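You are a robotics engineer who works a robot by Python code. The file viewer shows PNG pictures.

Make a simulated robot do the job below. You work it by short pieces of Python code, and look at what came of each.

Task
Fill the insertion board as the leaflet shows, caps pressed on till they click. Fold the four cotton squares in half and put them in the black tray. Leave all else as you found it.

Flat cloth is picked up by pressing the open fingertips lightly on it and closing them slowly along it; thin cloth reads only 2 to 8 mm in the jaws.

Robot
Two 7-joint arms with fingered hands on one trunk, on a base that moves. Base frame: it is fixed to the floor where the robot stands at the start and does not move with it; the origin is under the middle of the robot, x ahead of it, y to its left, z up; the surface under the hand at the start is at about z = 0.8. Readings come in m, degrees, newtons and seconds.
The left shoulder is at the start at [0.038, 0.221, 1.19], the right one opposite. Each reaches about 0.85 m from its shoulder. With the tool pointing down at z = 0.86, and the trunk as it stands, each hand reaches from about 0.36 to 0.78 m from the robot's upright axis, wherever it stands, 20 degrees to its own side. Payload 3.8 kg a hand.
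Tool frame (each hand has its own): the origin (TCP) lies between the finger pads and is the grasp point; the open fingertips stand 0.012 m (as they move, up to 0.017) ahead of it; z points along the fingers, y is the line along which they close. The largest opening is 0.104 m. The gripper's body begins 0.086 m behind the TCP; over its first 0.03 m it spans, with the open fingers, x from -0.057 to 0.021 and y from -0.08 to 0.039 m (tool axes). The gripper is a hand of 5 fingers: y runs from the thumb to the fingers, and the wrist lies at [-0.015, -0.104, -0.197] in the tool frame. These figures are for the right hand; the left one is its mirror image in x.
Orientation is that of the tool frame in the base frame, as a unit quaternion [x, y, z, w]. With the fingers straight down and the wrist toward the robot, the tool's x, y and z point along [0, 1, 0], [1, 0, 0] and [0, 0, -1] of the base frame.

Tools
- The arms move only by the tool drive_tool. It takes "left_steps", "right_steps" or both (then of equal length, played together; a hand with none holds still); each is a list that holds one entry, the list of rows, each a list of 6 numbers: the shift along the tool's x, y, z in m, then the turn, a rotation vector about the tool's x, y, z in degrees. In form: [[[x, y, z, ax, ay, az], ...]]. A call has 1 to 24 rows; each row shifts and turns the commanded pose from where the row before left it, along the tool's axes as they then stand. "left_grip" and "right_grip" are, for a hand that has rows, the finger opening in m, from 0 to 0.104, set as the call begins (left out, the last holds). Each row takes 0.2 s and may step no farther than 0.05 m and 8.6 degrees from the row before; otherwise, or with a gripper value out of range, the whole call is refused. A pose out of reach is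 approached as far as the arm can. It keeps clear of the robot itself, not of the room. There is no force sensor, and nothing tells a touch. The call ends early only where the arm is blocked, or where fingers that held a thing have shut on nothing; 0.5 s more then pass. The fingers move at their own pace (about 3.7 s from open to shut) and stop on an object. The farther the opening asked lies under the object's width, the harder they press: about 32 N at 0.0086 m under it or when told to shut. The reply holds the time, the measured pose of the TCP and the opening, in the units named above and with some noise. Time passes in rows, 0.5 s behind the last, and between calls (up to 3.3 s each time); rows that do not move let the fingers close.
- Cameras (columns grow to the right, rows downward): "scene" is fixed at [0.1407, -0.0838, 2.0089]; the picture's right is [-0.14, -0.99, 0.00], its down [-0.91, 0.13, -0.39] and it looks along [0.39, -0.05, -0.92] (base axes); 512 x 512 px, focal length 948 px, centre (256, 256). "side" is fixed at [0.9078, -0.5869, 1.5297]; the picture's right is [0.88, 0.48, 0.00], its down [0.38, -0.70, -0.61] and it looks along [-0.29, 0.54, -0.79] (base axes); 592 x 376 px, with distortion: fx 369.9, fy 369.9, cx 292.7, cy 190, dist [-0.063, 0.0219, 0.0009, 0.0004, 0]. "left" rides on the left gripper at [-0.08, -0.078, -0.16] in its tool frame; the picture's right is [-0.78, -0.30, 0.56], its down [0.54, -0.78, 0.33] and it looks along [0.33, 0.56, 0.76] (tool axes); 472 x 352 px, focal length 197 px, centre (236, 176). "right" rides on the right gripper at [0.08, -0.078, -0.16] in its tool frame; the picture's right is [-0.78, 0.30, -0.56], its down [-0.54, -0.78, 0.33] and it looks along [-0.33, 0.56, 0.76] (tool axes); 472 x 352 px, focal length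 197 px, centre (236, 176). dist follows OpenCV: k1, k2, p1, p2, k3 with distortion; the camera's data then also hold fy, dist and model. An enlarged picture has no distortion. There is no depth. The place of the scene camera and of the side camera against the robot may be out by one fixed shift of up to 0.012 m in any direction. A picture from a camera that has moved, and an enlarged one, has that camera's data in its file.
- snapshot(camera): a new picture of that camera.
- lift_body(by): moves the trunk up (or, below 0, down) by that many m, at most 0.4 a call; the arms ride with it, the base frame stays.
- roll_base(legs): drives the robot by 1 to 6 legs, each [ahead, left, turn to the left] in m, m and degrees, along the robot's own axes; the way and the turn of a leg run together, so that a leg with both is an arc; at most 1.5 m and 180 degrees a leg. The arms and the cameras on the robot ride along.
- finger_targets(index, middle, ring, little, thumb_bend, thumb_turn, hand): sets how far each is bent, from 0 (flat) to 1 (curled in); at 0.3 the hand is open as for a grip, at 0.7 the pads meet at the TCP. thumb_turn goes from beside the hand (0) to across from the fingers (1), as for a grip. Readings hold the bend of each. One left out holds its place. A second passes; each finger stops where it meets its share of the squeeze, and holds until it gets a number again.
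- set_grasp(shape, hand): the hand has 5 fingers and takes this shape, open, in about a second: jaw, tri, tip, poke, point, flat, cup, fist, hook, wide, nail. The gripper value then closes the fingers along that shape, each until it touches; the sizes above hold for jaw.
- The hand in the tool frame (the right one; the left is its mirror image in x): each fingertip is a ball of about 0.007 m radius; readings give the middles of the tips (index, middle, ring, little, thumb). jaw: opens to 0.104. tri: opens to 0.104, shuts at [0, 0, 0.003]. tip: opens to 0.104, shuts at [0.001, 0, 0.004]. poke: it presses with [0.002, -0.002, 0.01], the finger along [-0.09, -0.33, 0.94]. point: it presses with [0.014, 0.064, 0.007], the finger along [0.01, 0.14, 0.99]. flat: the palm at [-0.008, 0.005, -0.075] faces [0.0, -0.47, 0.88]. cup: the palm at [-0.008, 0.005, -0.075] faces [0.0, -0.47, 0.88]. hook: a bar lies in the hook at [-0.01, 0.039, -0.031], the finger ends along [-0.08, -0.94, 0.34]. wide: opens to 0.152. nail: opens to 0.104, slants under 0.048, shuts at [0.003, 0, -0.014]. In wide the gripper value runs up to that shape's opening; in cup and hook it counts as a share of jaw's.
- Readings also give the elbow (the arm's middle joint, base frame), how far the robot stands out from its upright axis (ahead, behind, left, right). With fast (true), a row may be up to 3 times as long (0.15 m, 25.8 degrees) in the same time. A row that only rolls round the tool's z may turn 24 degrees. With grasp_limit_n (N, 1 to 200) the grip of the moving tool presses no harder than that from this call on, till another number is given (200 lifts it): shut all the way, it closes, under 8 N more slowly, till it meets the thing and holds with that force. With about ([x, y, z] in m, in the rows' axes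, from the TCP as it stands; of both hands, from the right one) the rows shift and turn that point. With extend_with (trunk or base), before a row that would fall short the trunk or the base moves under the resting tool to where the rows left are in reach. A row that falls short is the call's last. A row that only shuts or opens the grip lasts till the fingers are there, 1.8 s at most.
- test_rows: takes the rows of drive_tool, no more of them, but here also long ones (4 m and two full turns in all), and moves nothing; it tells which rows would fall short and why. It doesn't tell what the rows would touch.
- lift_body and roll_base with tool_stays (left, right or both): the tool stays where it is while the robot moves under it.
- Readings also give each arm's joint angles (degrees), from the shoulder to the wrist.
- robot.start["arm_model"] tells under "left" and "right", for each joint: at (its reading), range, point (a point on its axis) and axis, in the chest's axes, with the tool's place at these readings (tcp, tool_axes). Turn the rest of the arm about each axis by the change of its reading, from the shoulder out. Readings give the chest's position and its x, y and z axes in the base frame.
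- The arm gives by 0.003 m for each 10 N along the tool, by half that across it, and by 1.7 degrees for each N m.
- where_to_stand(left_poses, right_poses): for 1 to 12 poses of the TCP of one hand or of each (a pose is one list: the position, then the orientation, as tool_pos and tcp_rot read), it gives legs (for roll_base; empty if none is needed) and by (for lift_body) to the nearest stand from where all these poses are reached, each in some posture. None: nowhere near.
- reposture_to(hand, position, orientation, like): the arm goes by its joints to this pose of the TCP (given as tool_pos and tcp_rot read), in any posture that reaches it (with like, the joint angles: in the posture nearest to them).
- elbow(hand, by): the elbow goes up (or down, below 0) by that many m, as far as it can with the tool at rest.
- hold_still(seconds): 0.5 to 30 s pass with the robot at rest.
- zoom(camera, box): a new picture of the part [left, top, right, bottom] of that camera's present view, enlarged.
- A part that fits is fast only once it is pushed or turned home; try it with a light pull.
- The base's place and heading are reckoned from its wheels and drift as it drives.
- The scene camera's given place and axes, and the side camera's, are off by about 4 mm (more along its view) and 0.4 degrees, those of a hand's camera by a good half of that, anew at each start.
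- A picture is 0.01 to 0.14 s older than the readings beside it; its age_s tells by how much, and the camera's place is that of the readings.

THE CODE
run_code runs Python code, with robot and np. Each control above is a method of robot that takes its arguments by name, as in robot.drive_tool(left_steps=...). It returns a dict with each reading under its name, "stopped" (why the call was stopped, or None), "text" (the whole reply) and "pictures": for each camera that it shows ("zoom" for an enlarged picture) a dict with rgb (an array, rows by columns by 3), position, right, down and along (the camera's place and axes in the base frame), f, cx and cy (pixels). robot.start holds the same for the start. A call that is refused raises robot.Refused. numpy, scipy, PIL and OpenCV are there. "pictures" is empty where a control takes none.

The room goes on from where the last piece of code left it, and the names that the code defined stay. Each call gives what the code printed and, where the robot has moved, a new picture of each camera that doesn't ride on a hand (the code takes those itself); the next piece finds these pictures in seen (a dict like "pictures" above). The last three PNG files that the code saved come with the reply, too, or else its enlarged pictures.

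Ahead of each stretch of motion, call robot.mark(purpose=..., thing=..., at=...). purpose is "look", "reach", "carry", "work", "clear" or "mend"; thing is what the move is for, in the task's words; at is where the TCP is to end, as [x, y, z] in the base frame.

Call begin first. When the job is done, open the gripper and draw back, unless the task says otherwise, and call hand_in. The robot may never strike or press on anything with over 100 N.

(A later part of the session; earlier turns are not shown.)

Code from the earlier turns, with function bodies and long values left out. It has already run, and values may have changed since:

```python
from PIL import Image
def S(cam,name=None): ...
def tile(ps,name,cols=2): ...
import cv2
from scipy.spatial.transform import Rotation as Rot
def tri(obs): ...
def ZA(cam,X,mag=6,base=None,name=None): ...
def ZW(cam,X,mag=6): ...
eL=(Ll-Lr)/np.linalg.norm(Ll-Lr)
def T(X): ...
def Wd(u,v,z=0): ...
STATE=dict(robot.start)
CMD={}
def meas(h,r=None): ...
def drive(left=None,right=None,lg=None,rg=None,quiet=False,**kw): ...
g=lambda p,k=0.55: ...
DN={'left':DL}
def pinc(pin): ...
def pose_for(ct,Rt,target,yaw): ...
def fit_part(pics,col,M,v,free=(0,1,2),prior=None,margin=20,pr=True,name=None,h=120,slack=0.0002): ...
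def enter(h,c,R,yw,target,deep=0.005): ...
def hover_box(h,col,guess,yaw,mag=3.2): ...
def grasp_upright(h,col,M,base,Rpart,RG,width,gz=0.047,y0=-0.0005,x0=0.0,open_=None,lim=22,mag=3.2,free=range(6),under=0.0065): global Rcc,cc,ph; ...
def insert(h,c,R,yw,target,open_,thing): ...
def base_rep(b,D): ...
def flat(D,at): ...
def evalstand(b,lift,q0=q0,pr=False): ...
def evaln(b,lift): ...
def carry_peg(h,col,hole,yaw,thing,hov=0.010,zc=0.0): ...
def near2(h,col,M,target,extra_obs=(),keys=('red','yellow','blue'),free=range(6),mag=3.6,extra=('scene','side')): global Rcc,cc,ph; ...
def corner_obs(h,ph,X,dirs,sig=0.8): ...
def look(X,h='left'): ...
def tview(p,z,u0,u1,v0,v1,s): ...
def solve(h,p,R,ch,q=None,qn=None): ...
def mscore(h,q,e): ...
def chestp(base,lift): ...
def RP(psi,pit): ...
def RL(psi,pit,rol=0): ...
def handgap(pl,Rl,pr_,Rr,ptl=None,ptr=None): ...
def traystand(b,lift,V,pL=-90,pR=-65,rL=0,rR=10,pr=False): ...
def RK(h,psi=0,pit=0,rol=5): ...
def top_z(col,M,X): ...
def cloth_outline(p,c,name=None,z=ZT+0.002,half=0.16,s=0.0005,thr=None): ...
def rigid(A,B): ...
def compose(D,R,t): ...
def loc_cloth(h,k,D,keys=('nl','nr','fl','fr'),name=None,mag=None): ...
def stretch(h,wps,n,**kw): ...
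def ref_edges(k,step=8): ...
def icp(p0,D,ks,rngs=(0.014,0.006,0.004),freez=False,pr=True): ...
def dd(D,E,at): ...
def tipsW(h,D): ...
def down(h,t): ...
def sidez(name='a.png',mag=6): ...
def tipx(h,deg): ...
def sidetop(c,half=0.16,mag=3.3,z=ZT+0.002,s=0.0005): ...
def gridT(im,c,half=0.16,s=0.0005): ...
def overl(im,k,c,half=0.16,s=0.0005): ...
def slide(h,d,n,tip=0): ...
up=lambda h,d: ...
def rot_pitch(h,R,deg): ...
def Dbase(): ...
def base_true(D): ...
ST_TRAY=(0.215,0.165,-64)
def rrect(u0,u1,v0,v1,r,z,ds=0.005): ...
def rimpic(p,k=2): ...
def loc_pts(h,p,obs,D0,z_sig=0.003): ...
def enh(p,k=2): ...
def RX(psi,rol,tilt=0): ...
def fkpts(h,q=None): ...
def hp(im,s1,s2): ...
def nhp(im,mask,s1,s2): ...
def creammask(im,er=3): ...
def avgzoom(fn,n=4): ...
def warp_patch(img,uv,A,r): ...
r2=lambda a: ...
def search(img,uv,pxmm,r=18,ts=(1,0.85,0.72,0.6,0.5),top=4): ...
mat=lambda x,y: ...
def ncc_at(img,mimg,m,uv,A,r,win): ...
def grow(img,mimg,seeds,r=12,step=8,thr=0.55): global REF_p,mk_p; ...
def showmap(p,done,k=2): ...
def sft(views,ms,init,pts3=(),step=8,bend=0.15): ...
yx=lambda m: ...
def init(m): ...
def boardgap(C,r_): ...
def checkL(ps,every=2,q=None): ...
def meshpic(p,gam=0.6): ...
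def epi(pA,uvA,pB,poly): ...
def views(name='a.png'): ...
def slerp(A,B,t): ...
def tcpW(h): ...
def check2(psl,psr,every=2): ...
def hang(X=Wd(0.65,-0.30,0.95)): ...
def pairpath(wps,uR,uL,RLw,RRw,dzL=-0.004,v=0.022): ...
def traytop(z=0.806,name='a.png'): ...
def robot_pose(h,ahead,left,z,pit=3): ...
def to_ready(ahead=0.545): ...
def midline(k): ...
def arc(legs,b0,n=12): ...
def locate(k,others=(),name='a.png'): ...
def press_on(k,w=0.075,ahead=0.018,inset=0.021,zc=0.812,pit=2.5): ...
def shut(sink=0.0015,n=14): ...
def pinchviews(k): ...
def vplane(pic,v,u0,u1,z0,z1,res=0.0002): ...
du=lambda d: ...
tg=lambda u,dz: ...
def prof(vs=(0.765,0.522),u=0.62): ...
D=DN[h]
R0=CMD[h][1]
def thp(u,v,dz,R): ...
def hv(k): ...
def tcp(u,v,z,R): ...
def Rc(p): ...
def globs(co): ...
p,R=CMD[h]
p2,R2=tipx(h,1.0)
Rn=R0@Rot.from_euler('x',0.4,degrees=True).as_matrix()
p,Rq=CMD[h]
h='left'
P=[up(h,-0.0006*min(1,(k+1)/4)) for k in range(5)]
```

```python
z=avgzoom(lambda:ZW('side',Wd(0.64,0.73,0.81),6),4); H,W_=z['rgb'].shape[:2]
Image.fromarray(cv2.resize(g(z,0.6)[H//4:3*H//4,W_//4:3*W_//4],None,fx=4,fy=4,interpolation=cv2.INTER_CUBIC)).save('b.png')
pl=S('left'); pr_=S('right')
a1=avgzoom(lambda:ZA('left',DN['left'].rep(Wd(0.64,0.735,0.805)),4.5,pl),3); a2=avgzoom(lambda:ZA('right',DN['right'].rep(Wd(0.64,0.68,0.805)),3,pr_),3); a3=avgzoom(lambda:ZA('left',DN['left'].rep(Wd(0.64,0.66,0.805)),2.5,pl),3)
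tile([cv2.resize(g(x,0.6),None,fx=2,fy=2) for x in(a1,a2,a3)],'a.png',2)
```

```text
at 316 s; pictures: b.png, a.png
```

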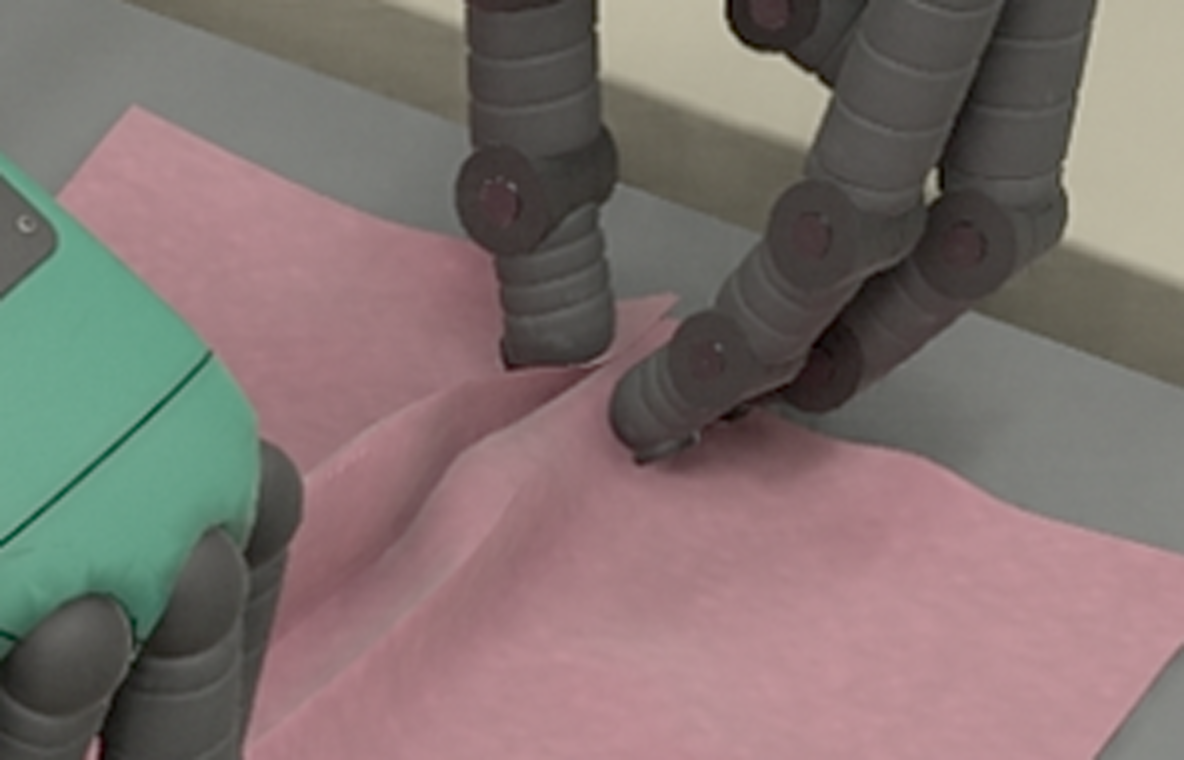

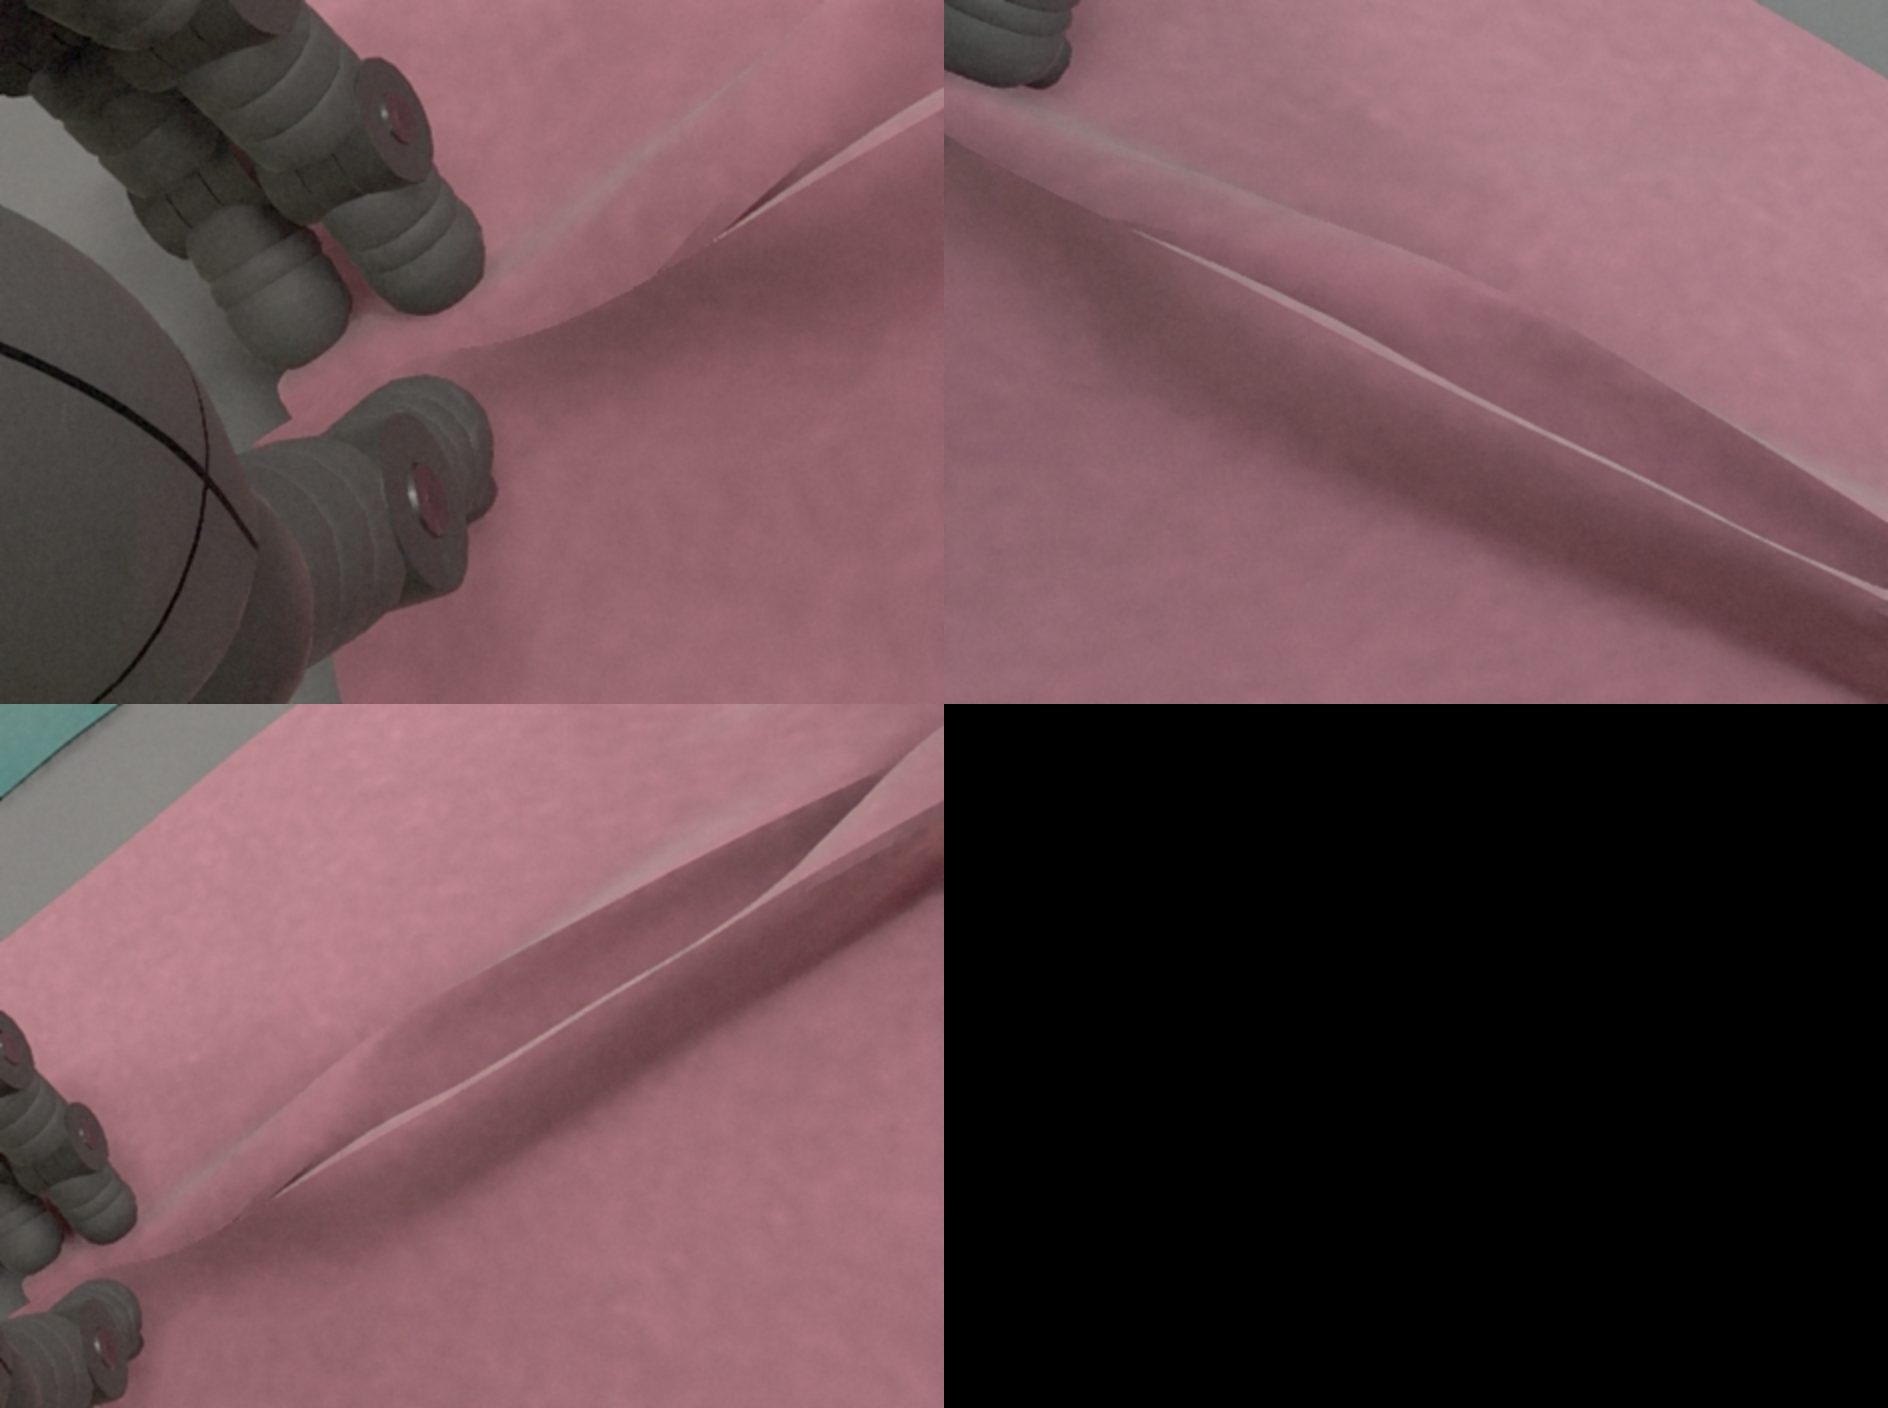

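```python
h='left'; p,Rq=CMD[h]
robot.mark(purpose='mend',thing='pink cotton square',at=(p+[0,0,0.012]).round(3).tolist())
drive(left=[(p+[0,0,0.007],Rq),(p+[0,0,0.012],Rq),(p+[0,0,0.014],Rq),(p+[0,0,0.014],Rq),(p+[0,0,0.012],Rq)],lg=0.042)
print([T(x).round(4) for x in tipsW(h,D)],STATE['left_fingertips'])
pinchviews('pink'); prof()
```

```text
left pos [0.7503 0.6376 0.8197] T [0.6411 0.7473 0.8197] yaw -12.7 z [-0.008 -0.06  -0.998] cmd-meas mm [-0.6  1.3 -0.3] deg [-0.  -0.1 -0.1] open 0.0405 q [54.6, 39.6, -68.7, 100.5, 27.5, -67.0, 64.5]
t 317.0 base [0.1999, 0.6652, -13.7] chest [0.1976, 0.6651, 1.1921] [0.0953, -0.0233, 0.9952] [-0.263, 0.193]
[array([0.6696, 0.7304, 0.8187]), array([0.6707, 0.7487, 0.8177]), array([0.6371, 0.7695, 0.8752]), array([0.6364, 0.7825, 0.8823]), array([0.6136, 0.7426, 0.8191])] [[-0.0093, 0.0273, 0.0044], [0.0091, 0.0275, 0.0043], [0.0246, -0.0068, -0.0545], [0.0371, -0.0081, -0.0623], [0.0, -0.0292, 0.0031]]
at 317 s; pictures: scene, side, b.png, a.png, c.png
```

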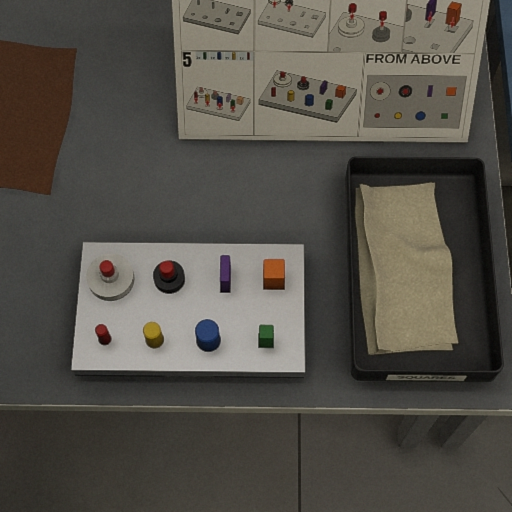

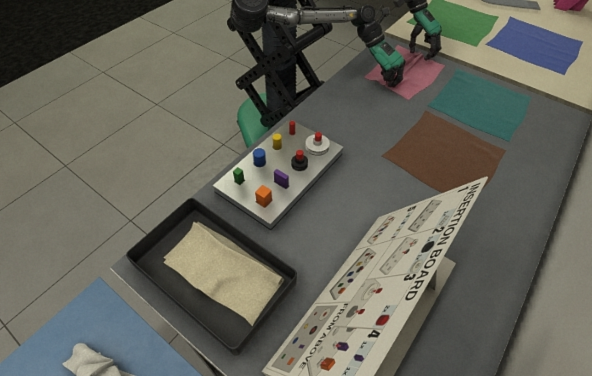

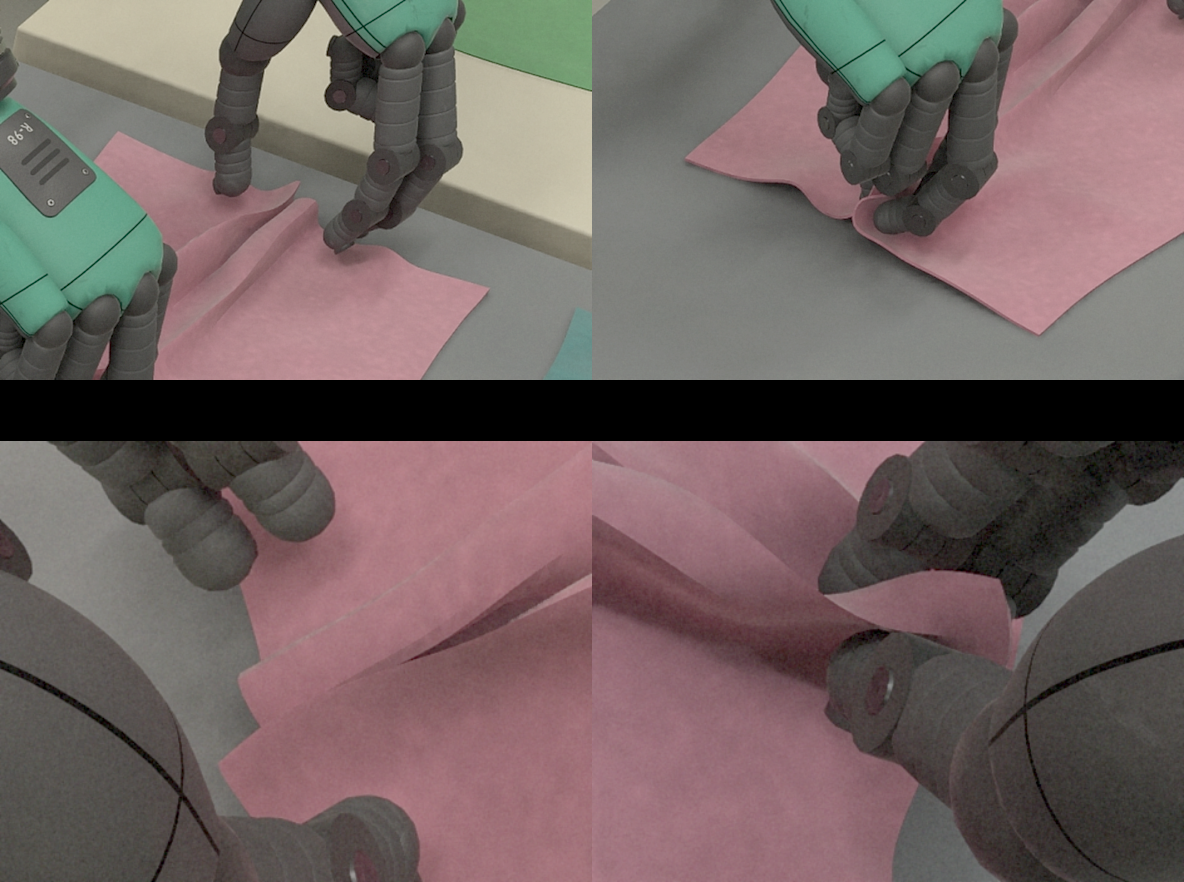

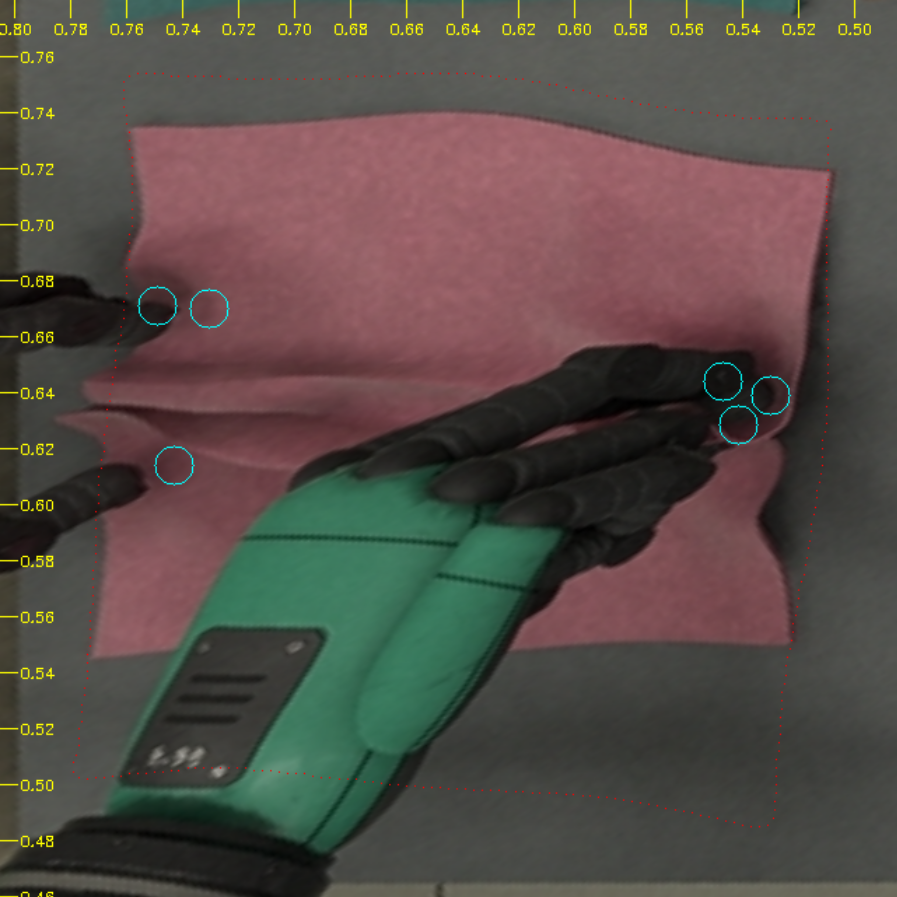

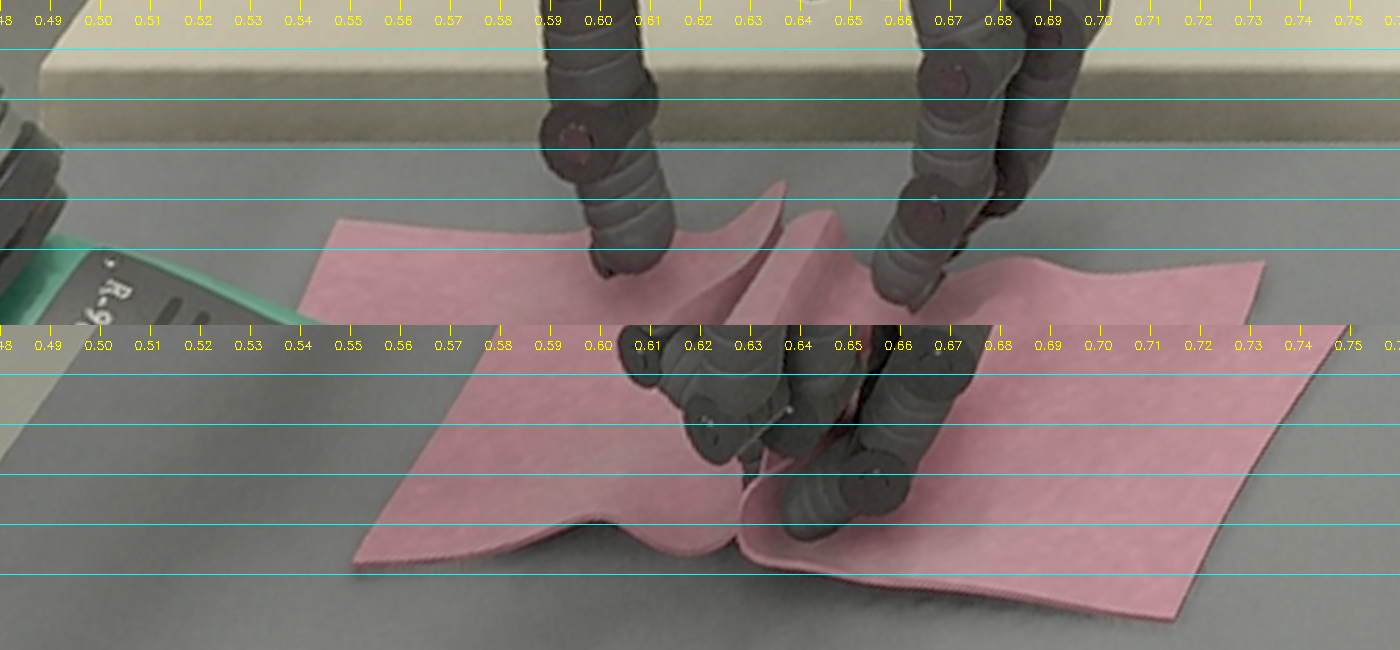

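```python
zs=avgzoom(lambda:ZW('side',Wd(0.64,0.75,0.81),6),4); H,W_=zs['rgb'].shape[:2]
Image.fromarray(cv2.resize(g(zs,0.6)[H//4:3*H//4,W_//4:3*W_//4],None,fx=4,fy=4,interpolation=cv2.INTER_CUBIC)).save('a.png')
pl=S('left'); zl=avgzoom(lambda:ZA('left',DN['left'].rep(Wd(0.64,0.745,0.808)),5,pl),3)
Image.fromarray(cv2.resize(g(zl,0.6),None,fx=2,fy=2,interpolation=cv2.INTER_CUBIC)).save('b.png'); print(H,W_)
```

```text
380 592
at 317 s; pictures: a.png, b.png
```

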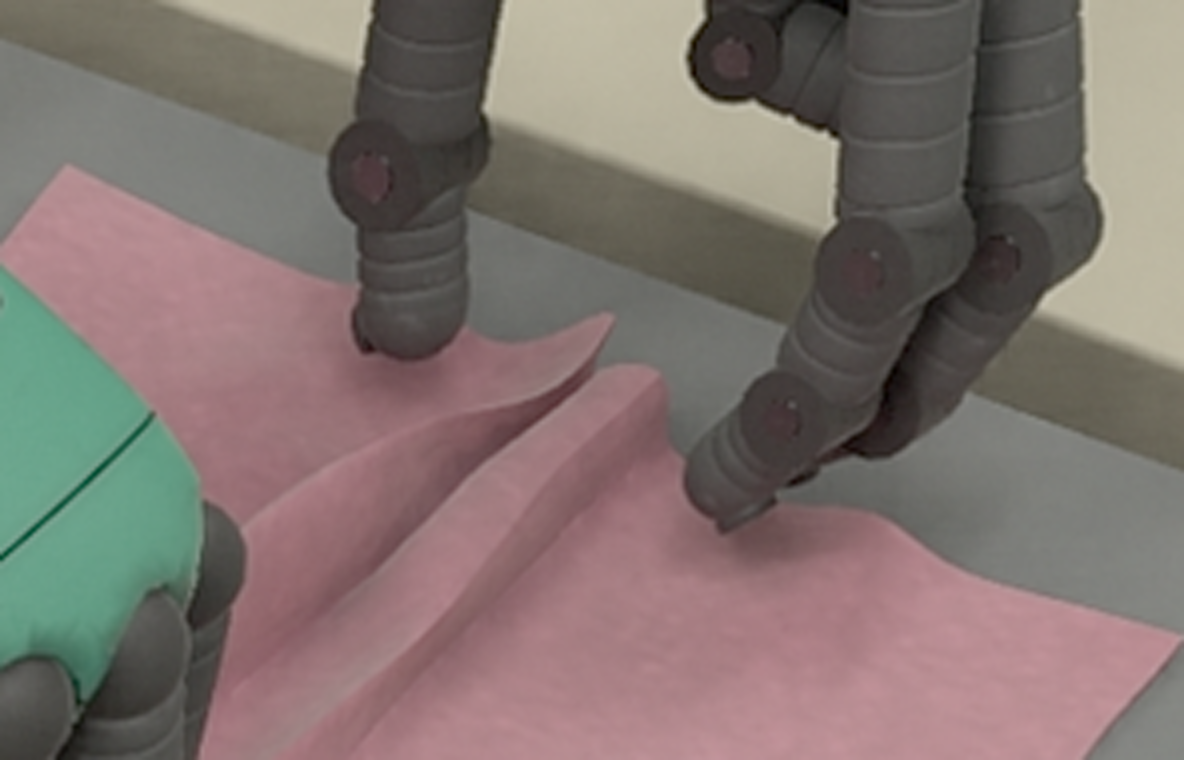

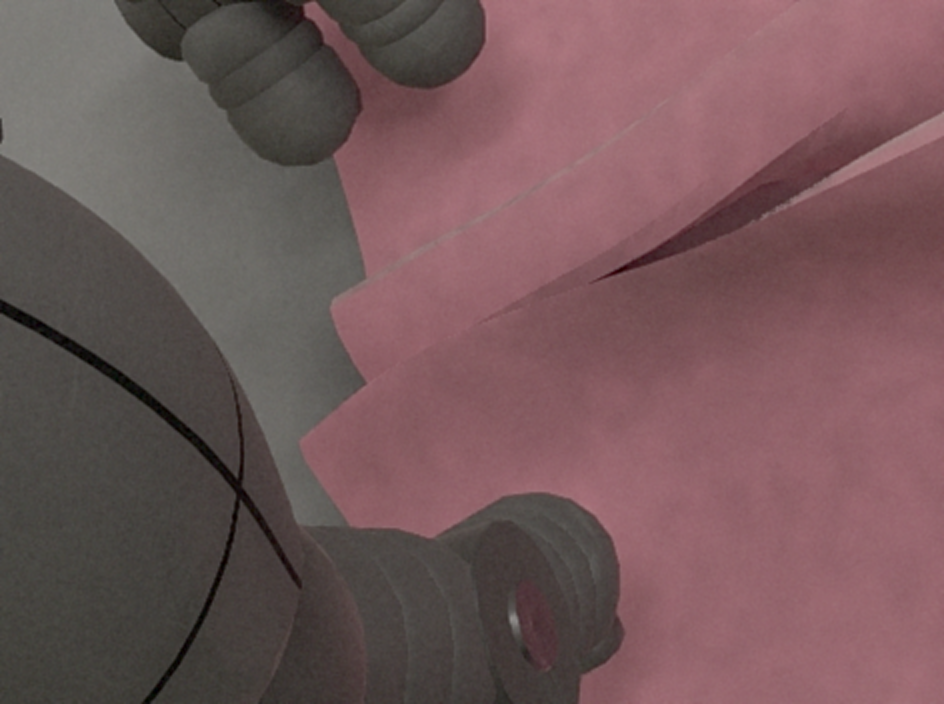

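```python
ZL=DN['left'].pic(zl)
sp=lambda x,y:(W_//4+x/4,H//4+y/4); lp=lambda x,y:(x/2,y/2)
for a_,b_ in(((612,314),(300,443)),((655,368),(332,303))):
    X,er=tri([(zs,sp(*a_)),(ZL,lp(*b_))]); print(T(X).round(4),np.round(er,4))
# crest polylines matched by nearest rays
def poly(pts,n=60):
    pts=np.array(pts,float); s=np.r_[0,np.cumsum(np.linalg.norm(np.diff(pts,axis=0),axis=1))]; t=np.linspace(0,s[-1],n)
    return np.stack([np.interp(t,s,pts[:,0]),np.interp(t,s,pts[:,1])],1)
A1=poly([(612,314),(585,360),(545,394),(470,410),(390,437),(310,478),(245,528)],200)
for b_ in poly([(300,443),(367,384),(480,322),(600,280),(760,218),(940,122)],8):
    best=min((tri([(zs,sp(*a_)),(ZL,lp(*b_))]) for a_ in A1),key=lambda r:r[1][0]); print('near',T(best[0]).round(4),round(best[1][0],4))
A2=poly([(655,368),(590,430),(520,500),(450,605),(380,680),(310,755)],200)
for b_ in poly([(332,303),(450,235),(560,172),(680,95),(800,5)],6):
    best=min((tri([(zs,sp(*a_)),(ZL,lp(*b_))]) for a_ in A2),key=lambda r:r[1][0]); print('far',T(best[0]).round(4),round(best[1][0],4))
```

```text
[0.6379 0.7632 0.8152] [0.0003 0.0003]
[0.6492 0.7543 0.815 ] [0.0005 0.0005]
near [0.6379 0.7632 0.8152] 0.0003
near [0.6395 0.7524 0.8155] 0.0001
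near [0.6393 0.7416 0.8148] 0.0
near [0.6365 0.7304 0.8162] 0.0
near [0.6335 0.7196 0.8186] 0.0
near [0.631  0.7095 0.8203] 0.0
near [0.6295 0.6998 0.8224] 0.0
near [0.6285 0.6907 0.8239] 0.0001
far [0.6492 0.7543 0.815 ] 0.0005
far [0.649  0.7423 0.8154] 0.0001
far [0.6486 0.7305 0.815 ] 0.0
far [0.6485 0.719  0.8149] 0.0
far [0.6487 0.7078 0.8151] 0.0001
far [0.6499 0.6971 0.8146] 0.0001
at 317 s; pictures: none, as the robot has not moved
```

```python
h='left'
P=[tcp(0.640,0.738,0.8195,Rn),tcp(0.639,0.732,0.818,Rn),tcp(0.639,0.730,0.813,Rn),tcp(0.639,0.730,0.8085,Rn)]
robot.mark(purpose='reach',thing='pink cotton square',at=P[-1][0].round(3).tolist())
drive(left=P,lg=0.034)
print([T(x).round(4) for x in tipsW(h,D)])
robot.mark(purpose='work',thing='pink cotton square',at=P[-1][0].round(3).tolist())
drive(left=[up(h,-0.0006*min(1,(k+1)/4)) for k in range(7)],lg=0.0,grasp_limit_n=32)
print(STATE['left_fingertips'],STATE['right_fingertips'])
pinchviews('pink'); prof()
```

```text
left pos [0.7455 0.626  0.8121] T [0.6382 0.7351 0.8121] yaw -12.7 z [-0.007 -0.062 -0.998] cmd-meas mm [-0.9  1.1 -3.6] deg [ 0.  -0.  -0.1] open 0.0327 q [54.0, 37.5, -69.1, 99.4, 25.6, -67.2, 65.5]
t 318.3 base [0.1999, 0.6652, -13.7] chest [0.1969, 0.665, 1.1925] [0.0947, -0.0232, 0.9952] [-0.263, 0.193]
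[array([0.6628, 0.7185, 0.8113]), array([0.6634, 0.7368, 0.8119]), array([0.6343, 0.7573, 0.8676]), array([0.6335, 0.7695, 0.8735]), array([0.6183, 0.7301, 0.8116])]
left pos [0.7434 0.6243 0.8125] T [0.6364 0.7331 0.8125] yaw -12.8 z [-0.004 -0.065 -0.998] cmd-meas mm [ 1.2  2.8 -4.6] deg [ 0.2  0.1 -0. ] open 0.0 q [53.9, 37.4, -69.2, 99.6, 25.6, -67.3, 65.7]
t 321.7 base [0.1999, 0.6652, -13.7] chest [0.1964, 0.6648, 1.1923] [0.0942, -0.0234, 0.9953] [-0.263, 0.193]
[[-0.0093, 0.0005, 0.003], [0.0085, 0.0105, 0.0015], [0.0252, -0.0054, -0.0657], [0.0373, -0.0053, -0.0692], [0.0017, -0.0053, 0.0009]] [[0.0086, 0.01, 0.0048], [-0.0085, 0.0061, 0.0033], [-0.0249, -0.0054, -0.0648], [-0.0368, -0.0061, -0.0702], [0.0021, -0.0047, 0.0018]]
at 322 s; pictures: scene, side, b.png, a.png, c.png
```

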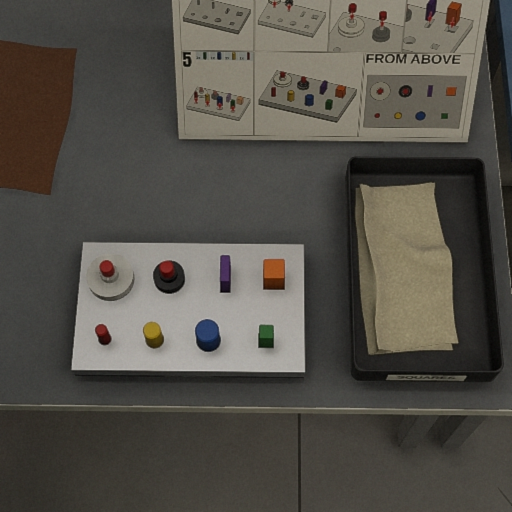

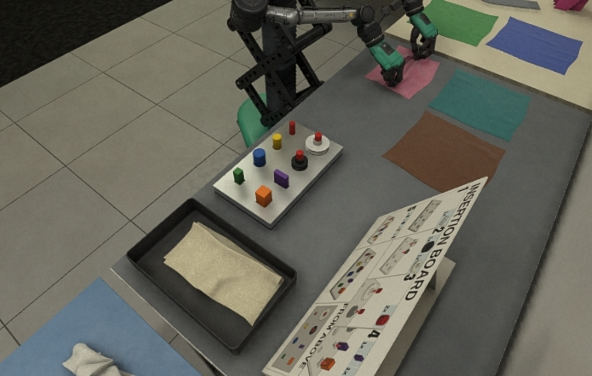

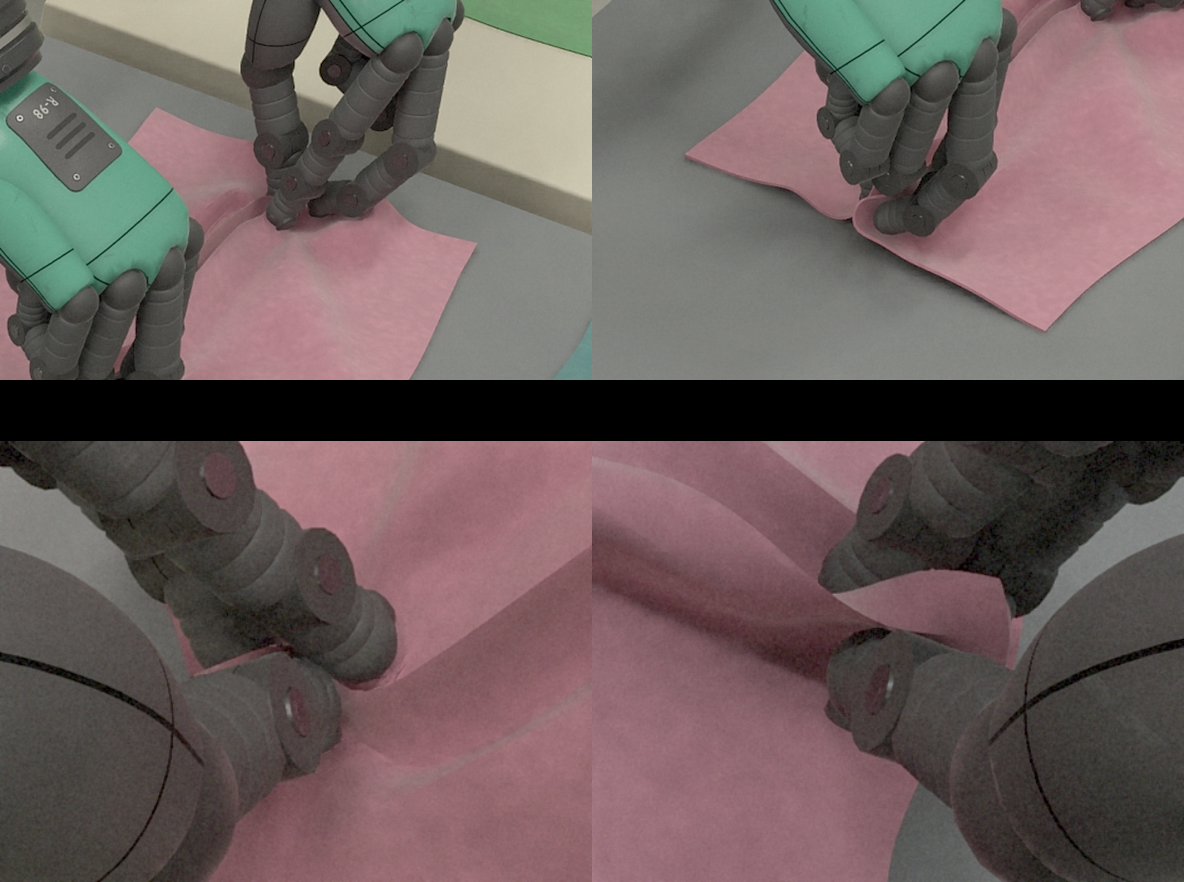

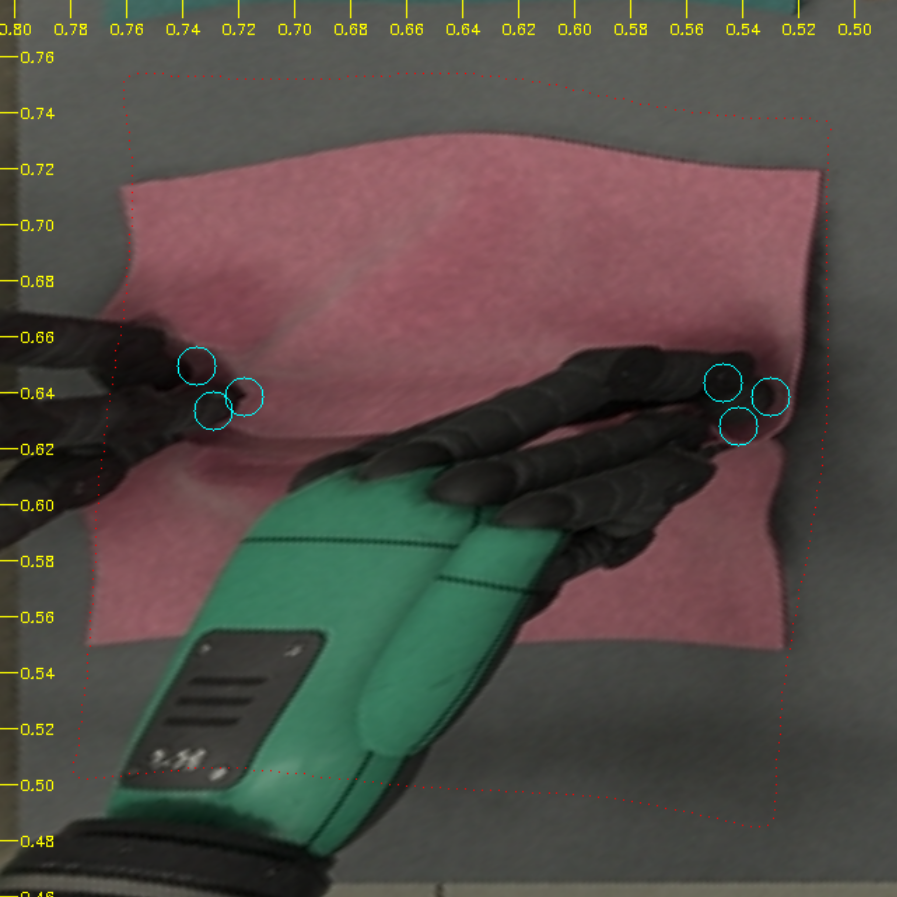

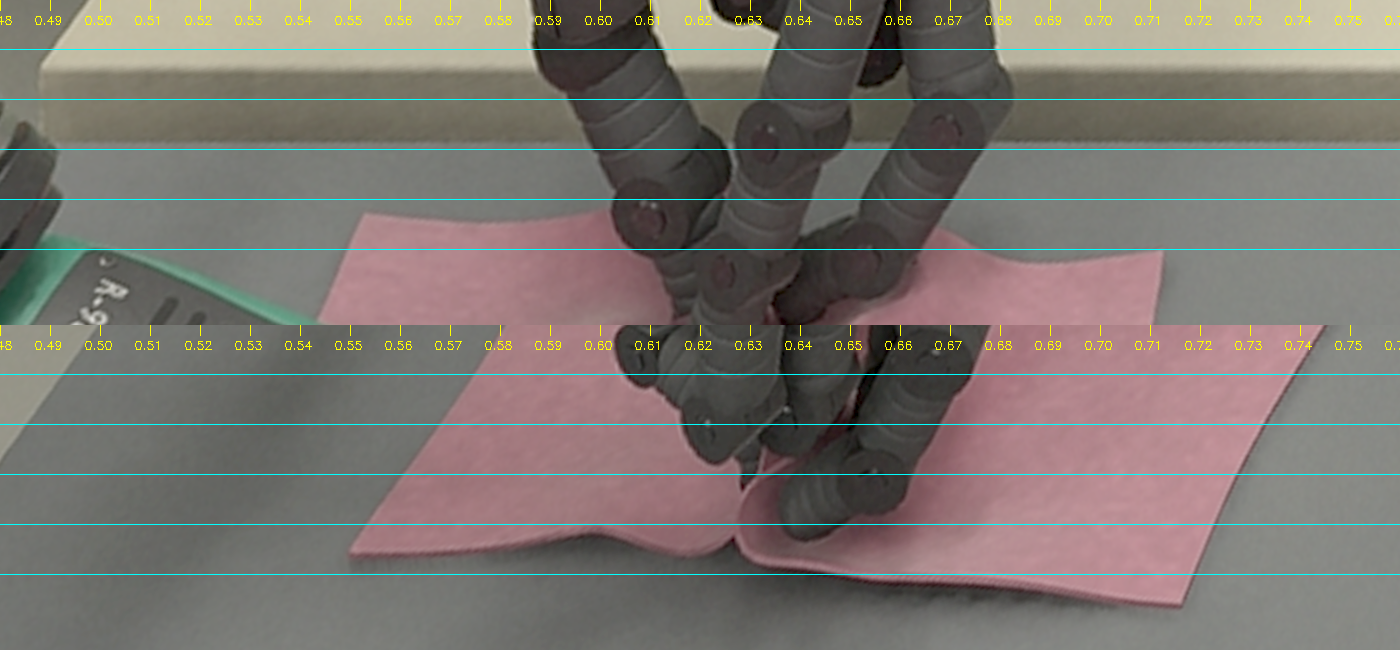

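```python
robot.mark(purpose='work',thing='pink cotton square',at=(meas('left')[0]+[0,0,0.05]).round(3).tolist())
P={}
for h,s in(('left',-1),('right',1)):
    p,R=CMD[h]; pm=meas(h)[0]; b0=np.r_[pm[:2],p[2]]
    P[h]=[(p+(b0-p)*min(1,k/2)+[0,0,dz]+eL*s*0.001*min(1,k/3),R) for k,dz in enumerate((0.005,0.012,0.022,0.034,0.046,0.054),1)]
drive(left=P['left'],right=P['right'])
print(STATE['left_fingertips'],STATE['right_fingertips'])
sidez('b.png',7); z=ZW('side',Wd(0.636,0.64,0.83),4.5); Image.fromarray(cv2.resize(g(z,0.7),None,fx=2,fy=2)).save('a.png')
```

```text
left pos [0.7437 0.6218 0.8623] T [0.6371 0.7307 0.8623] yaw -12.7 z [-0.008 -0.06  -0.998] cmd-meas mm [-0.5  1.5 -0.4] deg [-0.  -0.1 -0.1] open 0.0 q [58.3, 38.6, -67.3, 104.3, 30.3, -73.5, 64.7]
right pos [0.7019 0.4307 0.8586] T [0.6257 0.5354 0.8586] yaw -13.4 z [ 0.074  0.038 -0.997] cmd-meas mm [-0.   0.6 -1. ] deg [-0.1  0.1  0. ] open 0.0 q [63.1, 43.4, -74.8, 105.7, 30.0, -66.9, 67.9]
t 323.5 base [0.1999, 0.6652, -13.7] chest [0.1984, 0.6645, 1.1909] [0.0968, -0.024, 0.995] [-0.263, 0.193]
[[-0.0082, -0.0015, 0.0033], [0.0085, 0.0103, 0.0011], [0.0251, -0.0041, -0.0658], [0.0373, -0.0053, -0.0692], [0.003, -0.0038, 0.0012]] [[0.0086, 0.01, 0.0048], [-0.0085, 0.0061, 0.0033], [-0.0249, -0.0054, -0.0648], [-0.0368, -0.0061, -0.0702], [0.0021, -0.0047, 0.0018]]
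at 323 s; pictures: scene, side, b.png, a.png
```

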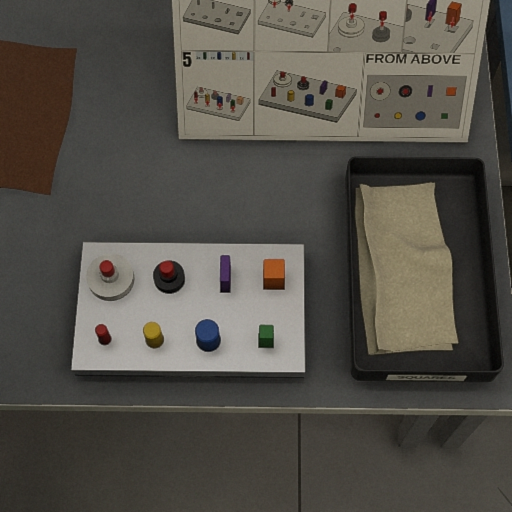

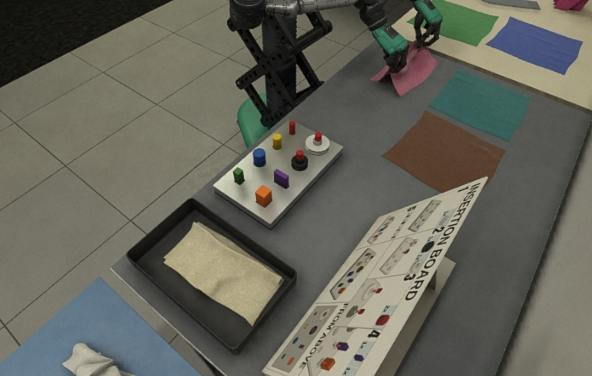

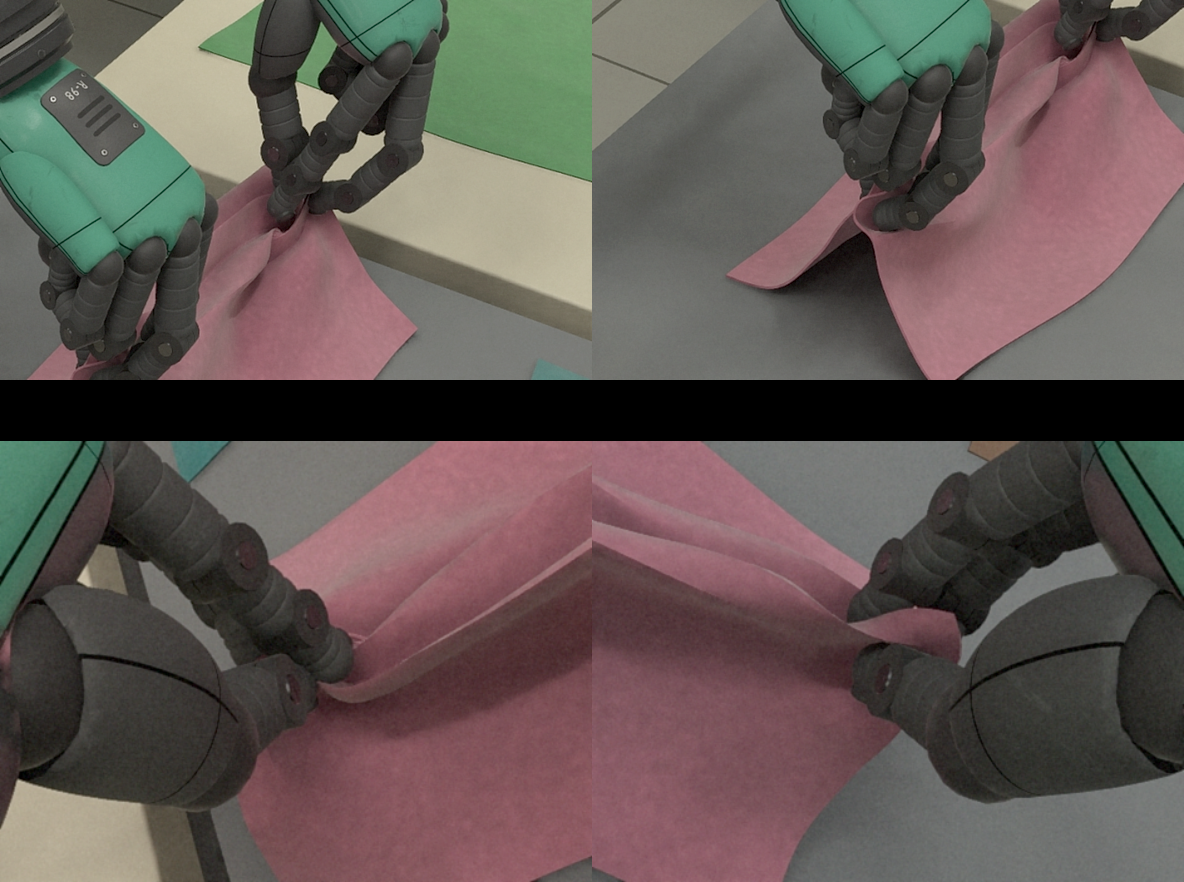

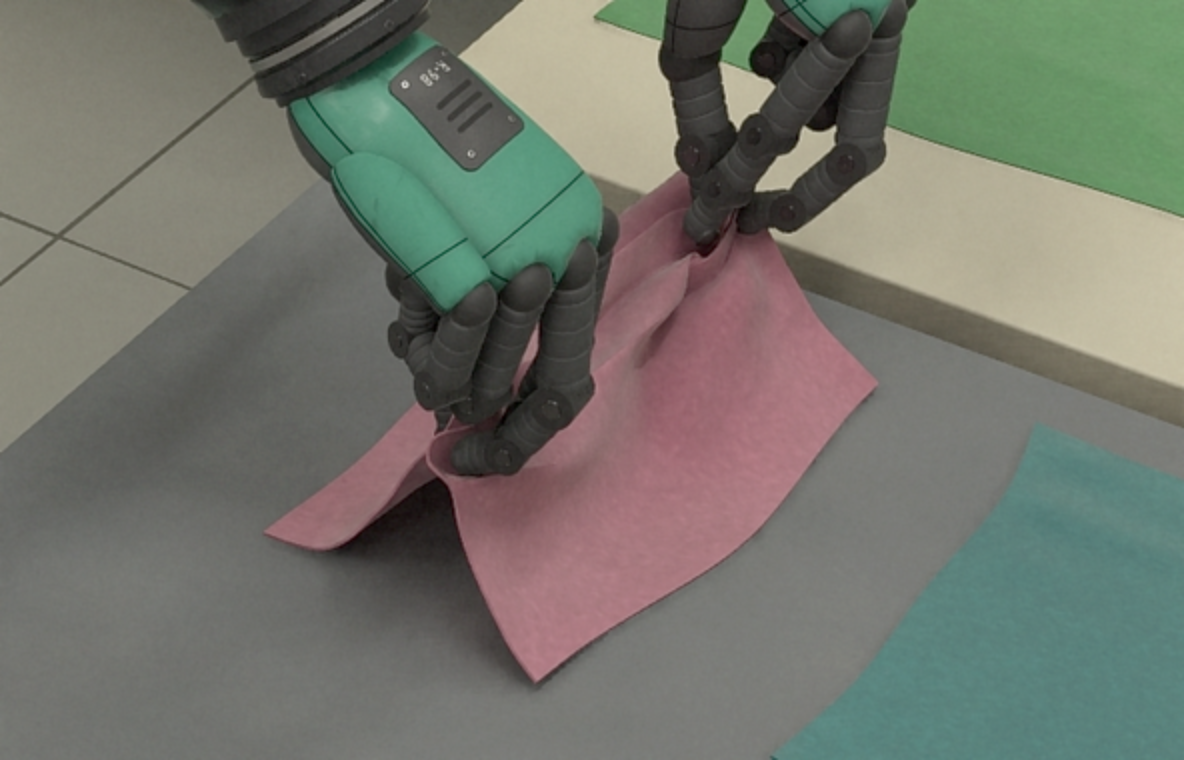

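```python
print(ST_TRAY, base_true(Dbase()))
```

```text
(0.215, 0.165, -64) [ 0.0963  0.6774 -3.6509]
at 323 s; pictures: none, as the robot has not moved
```

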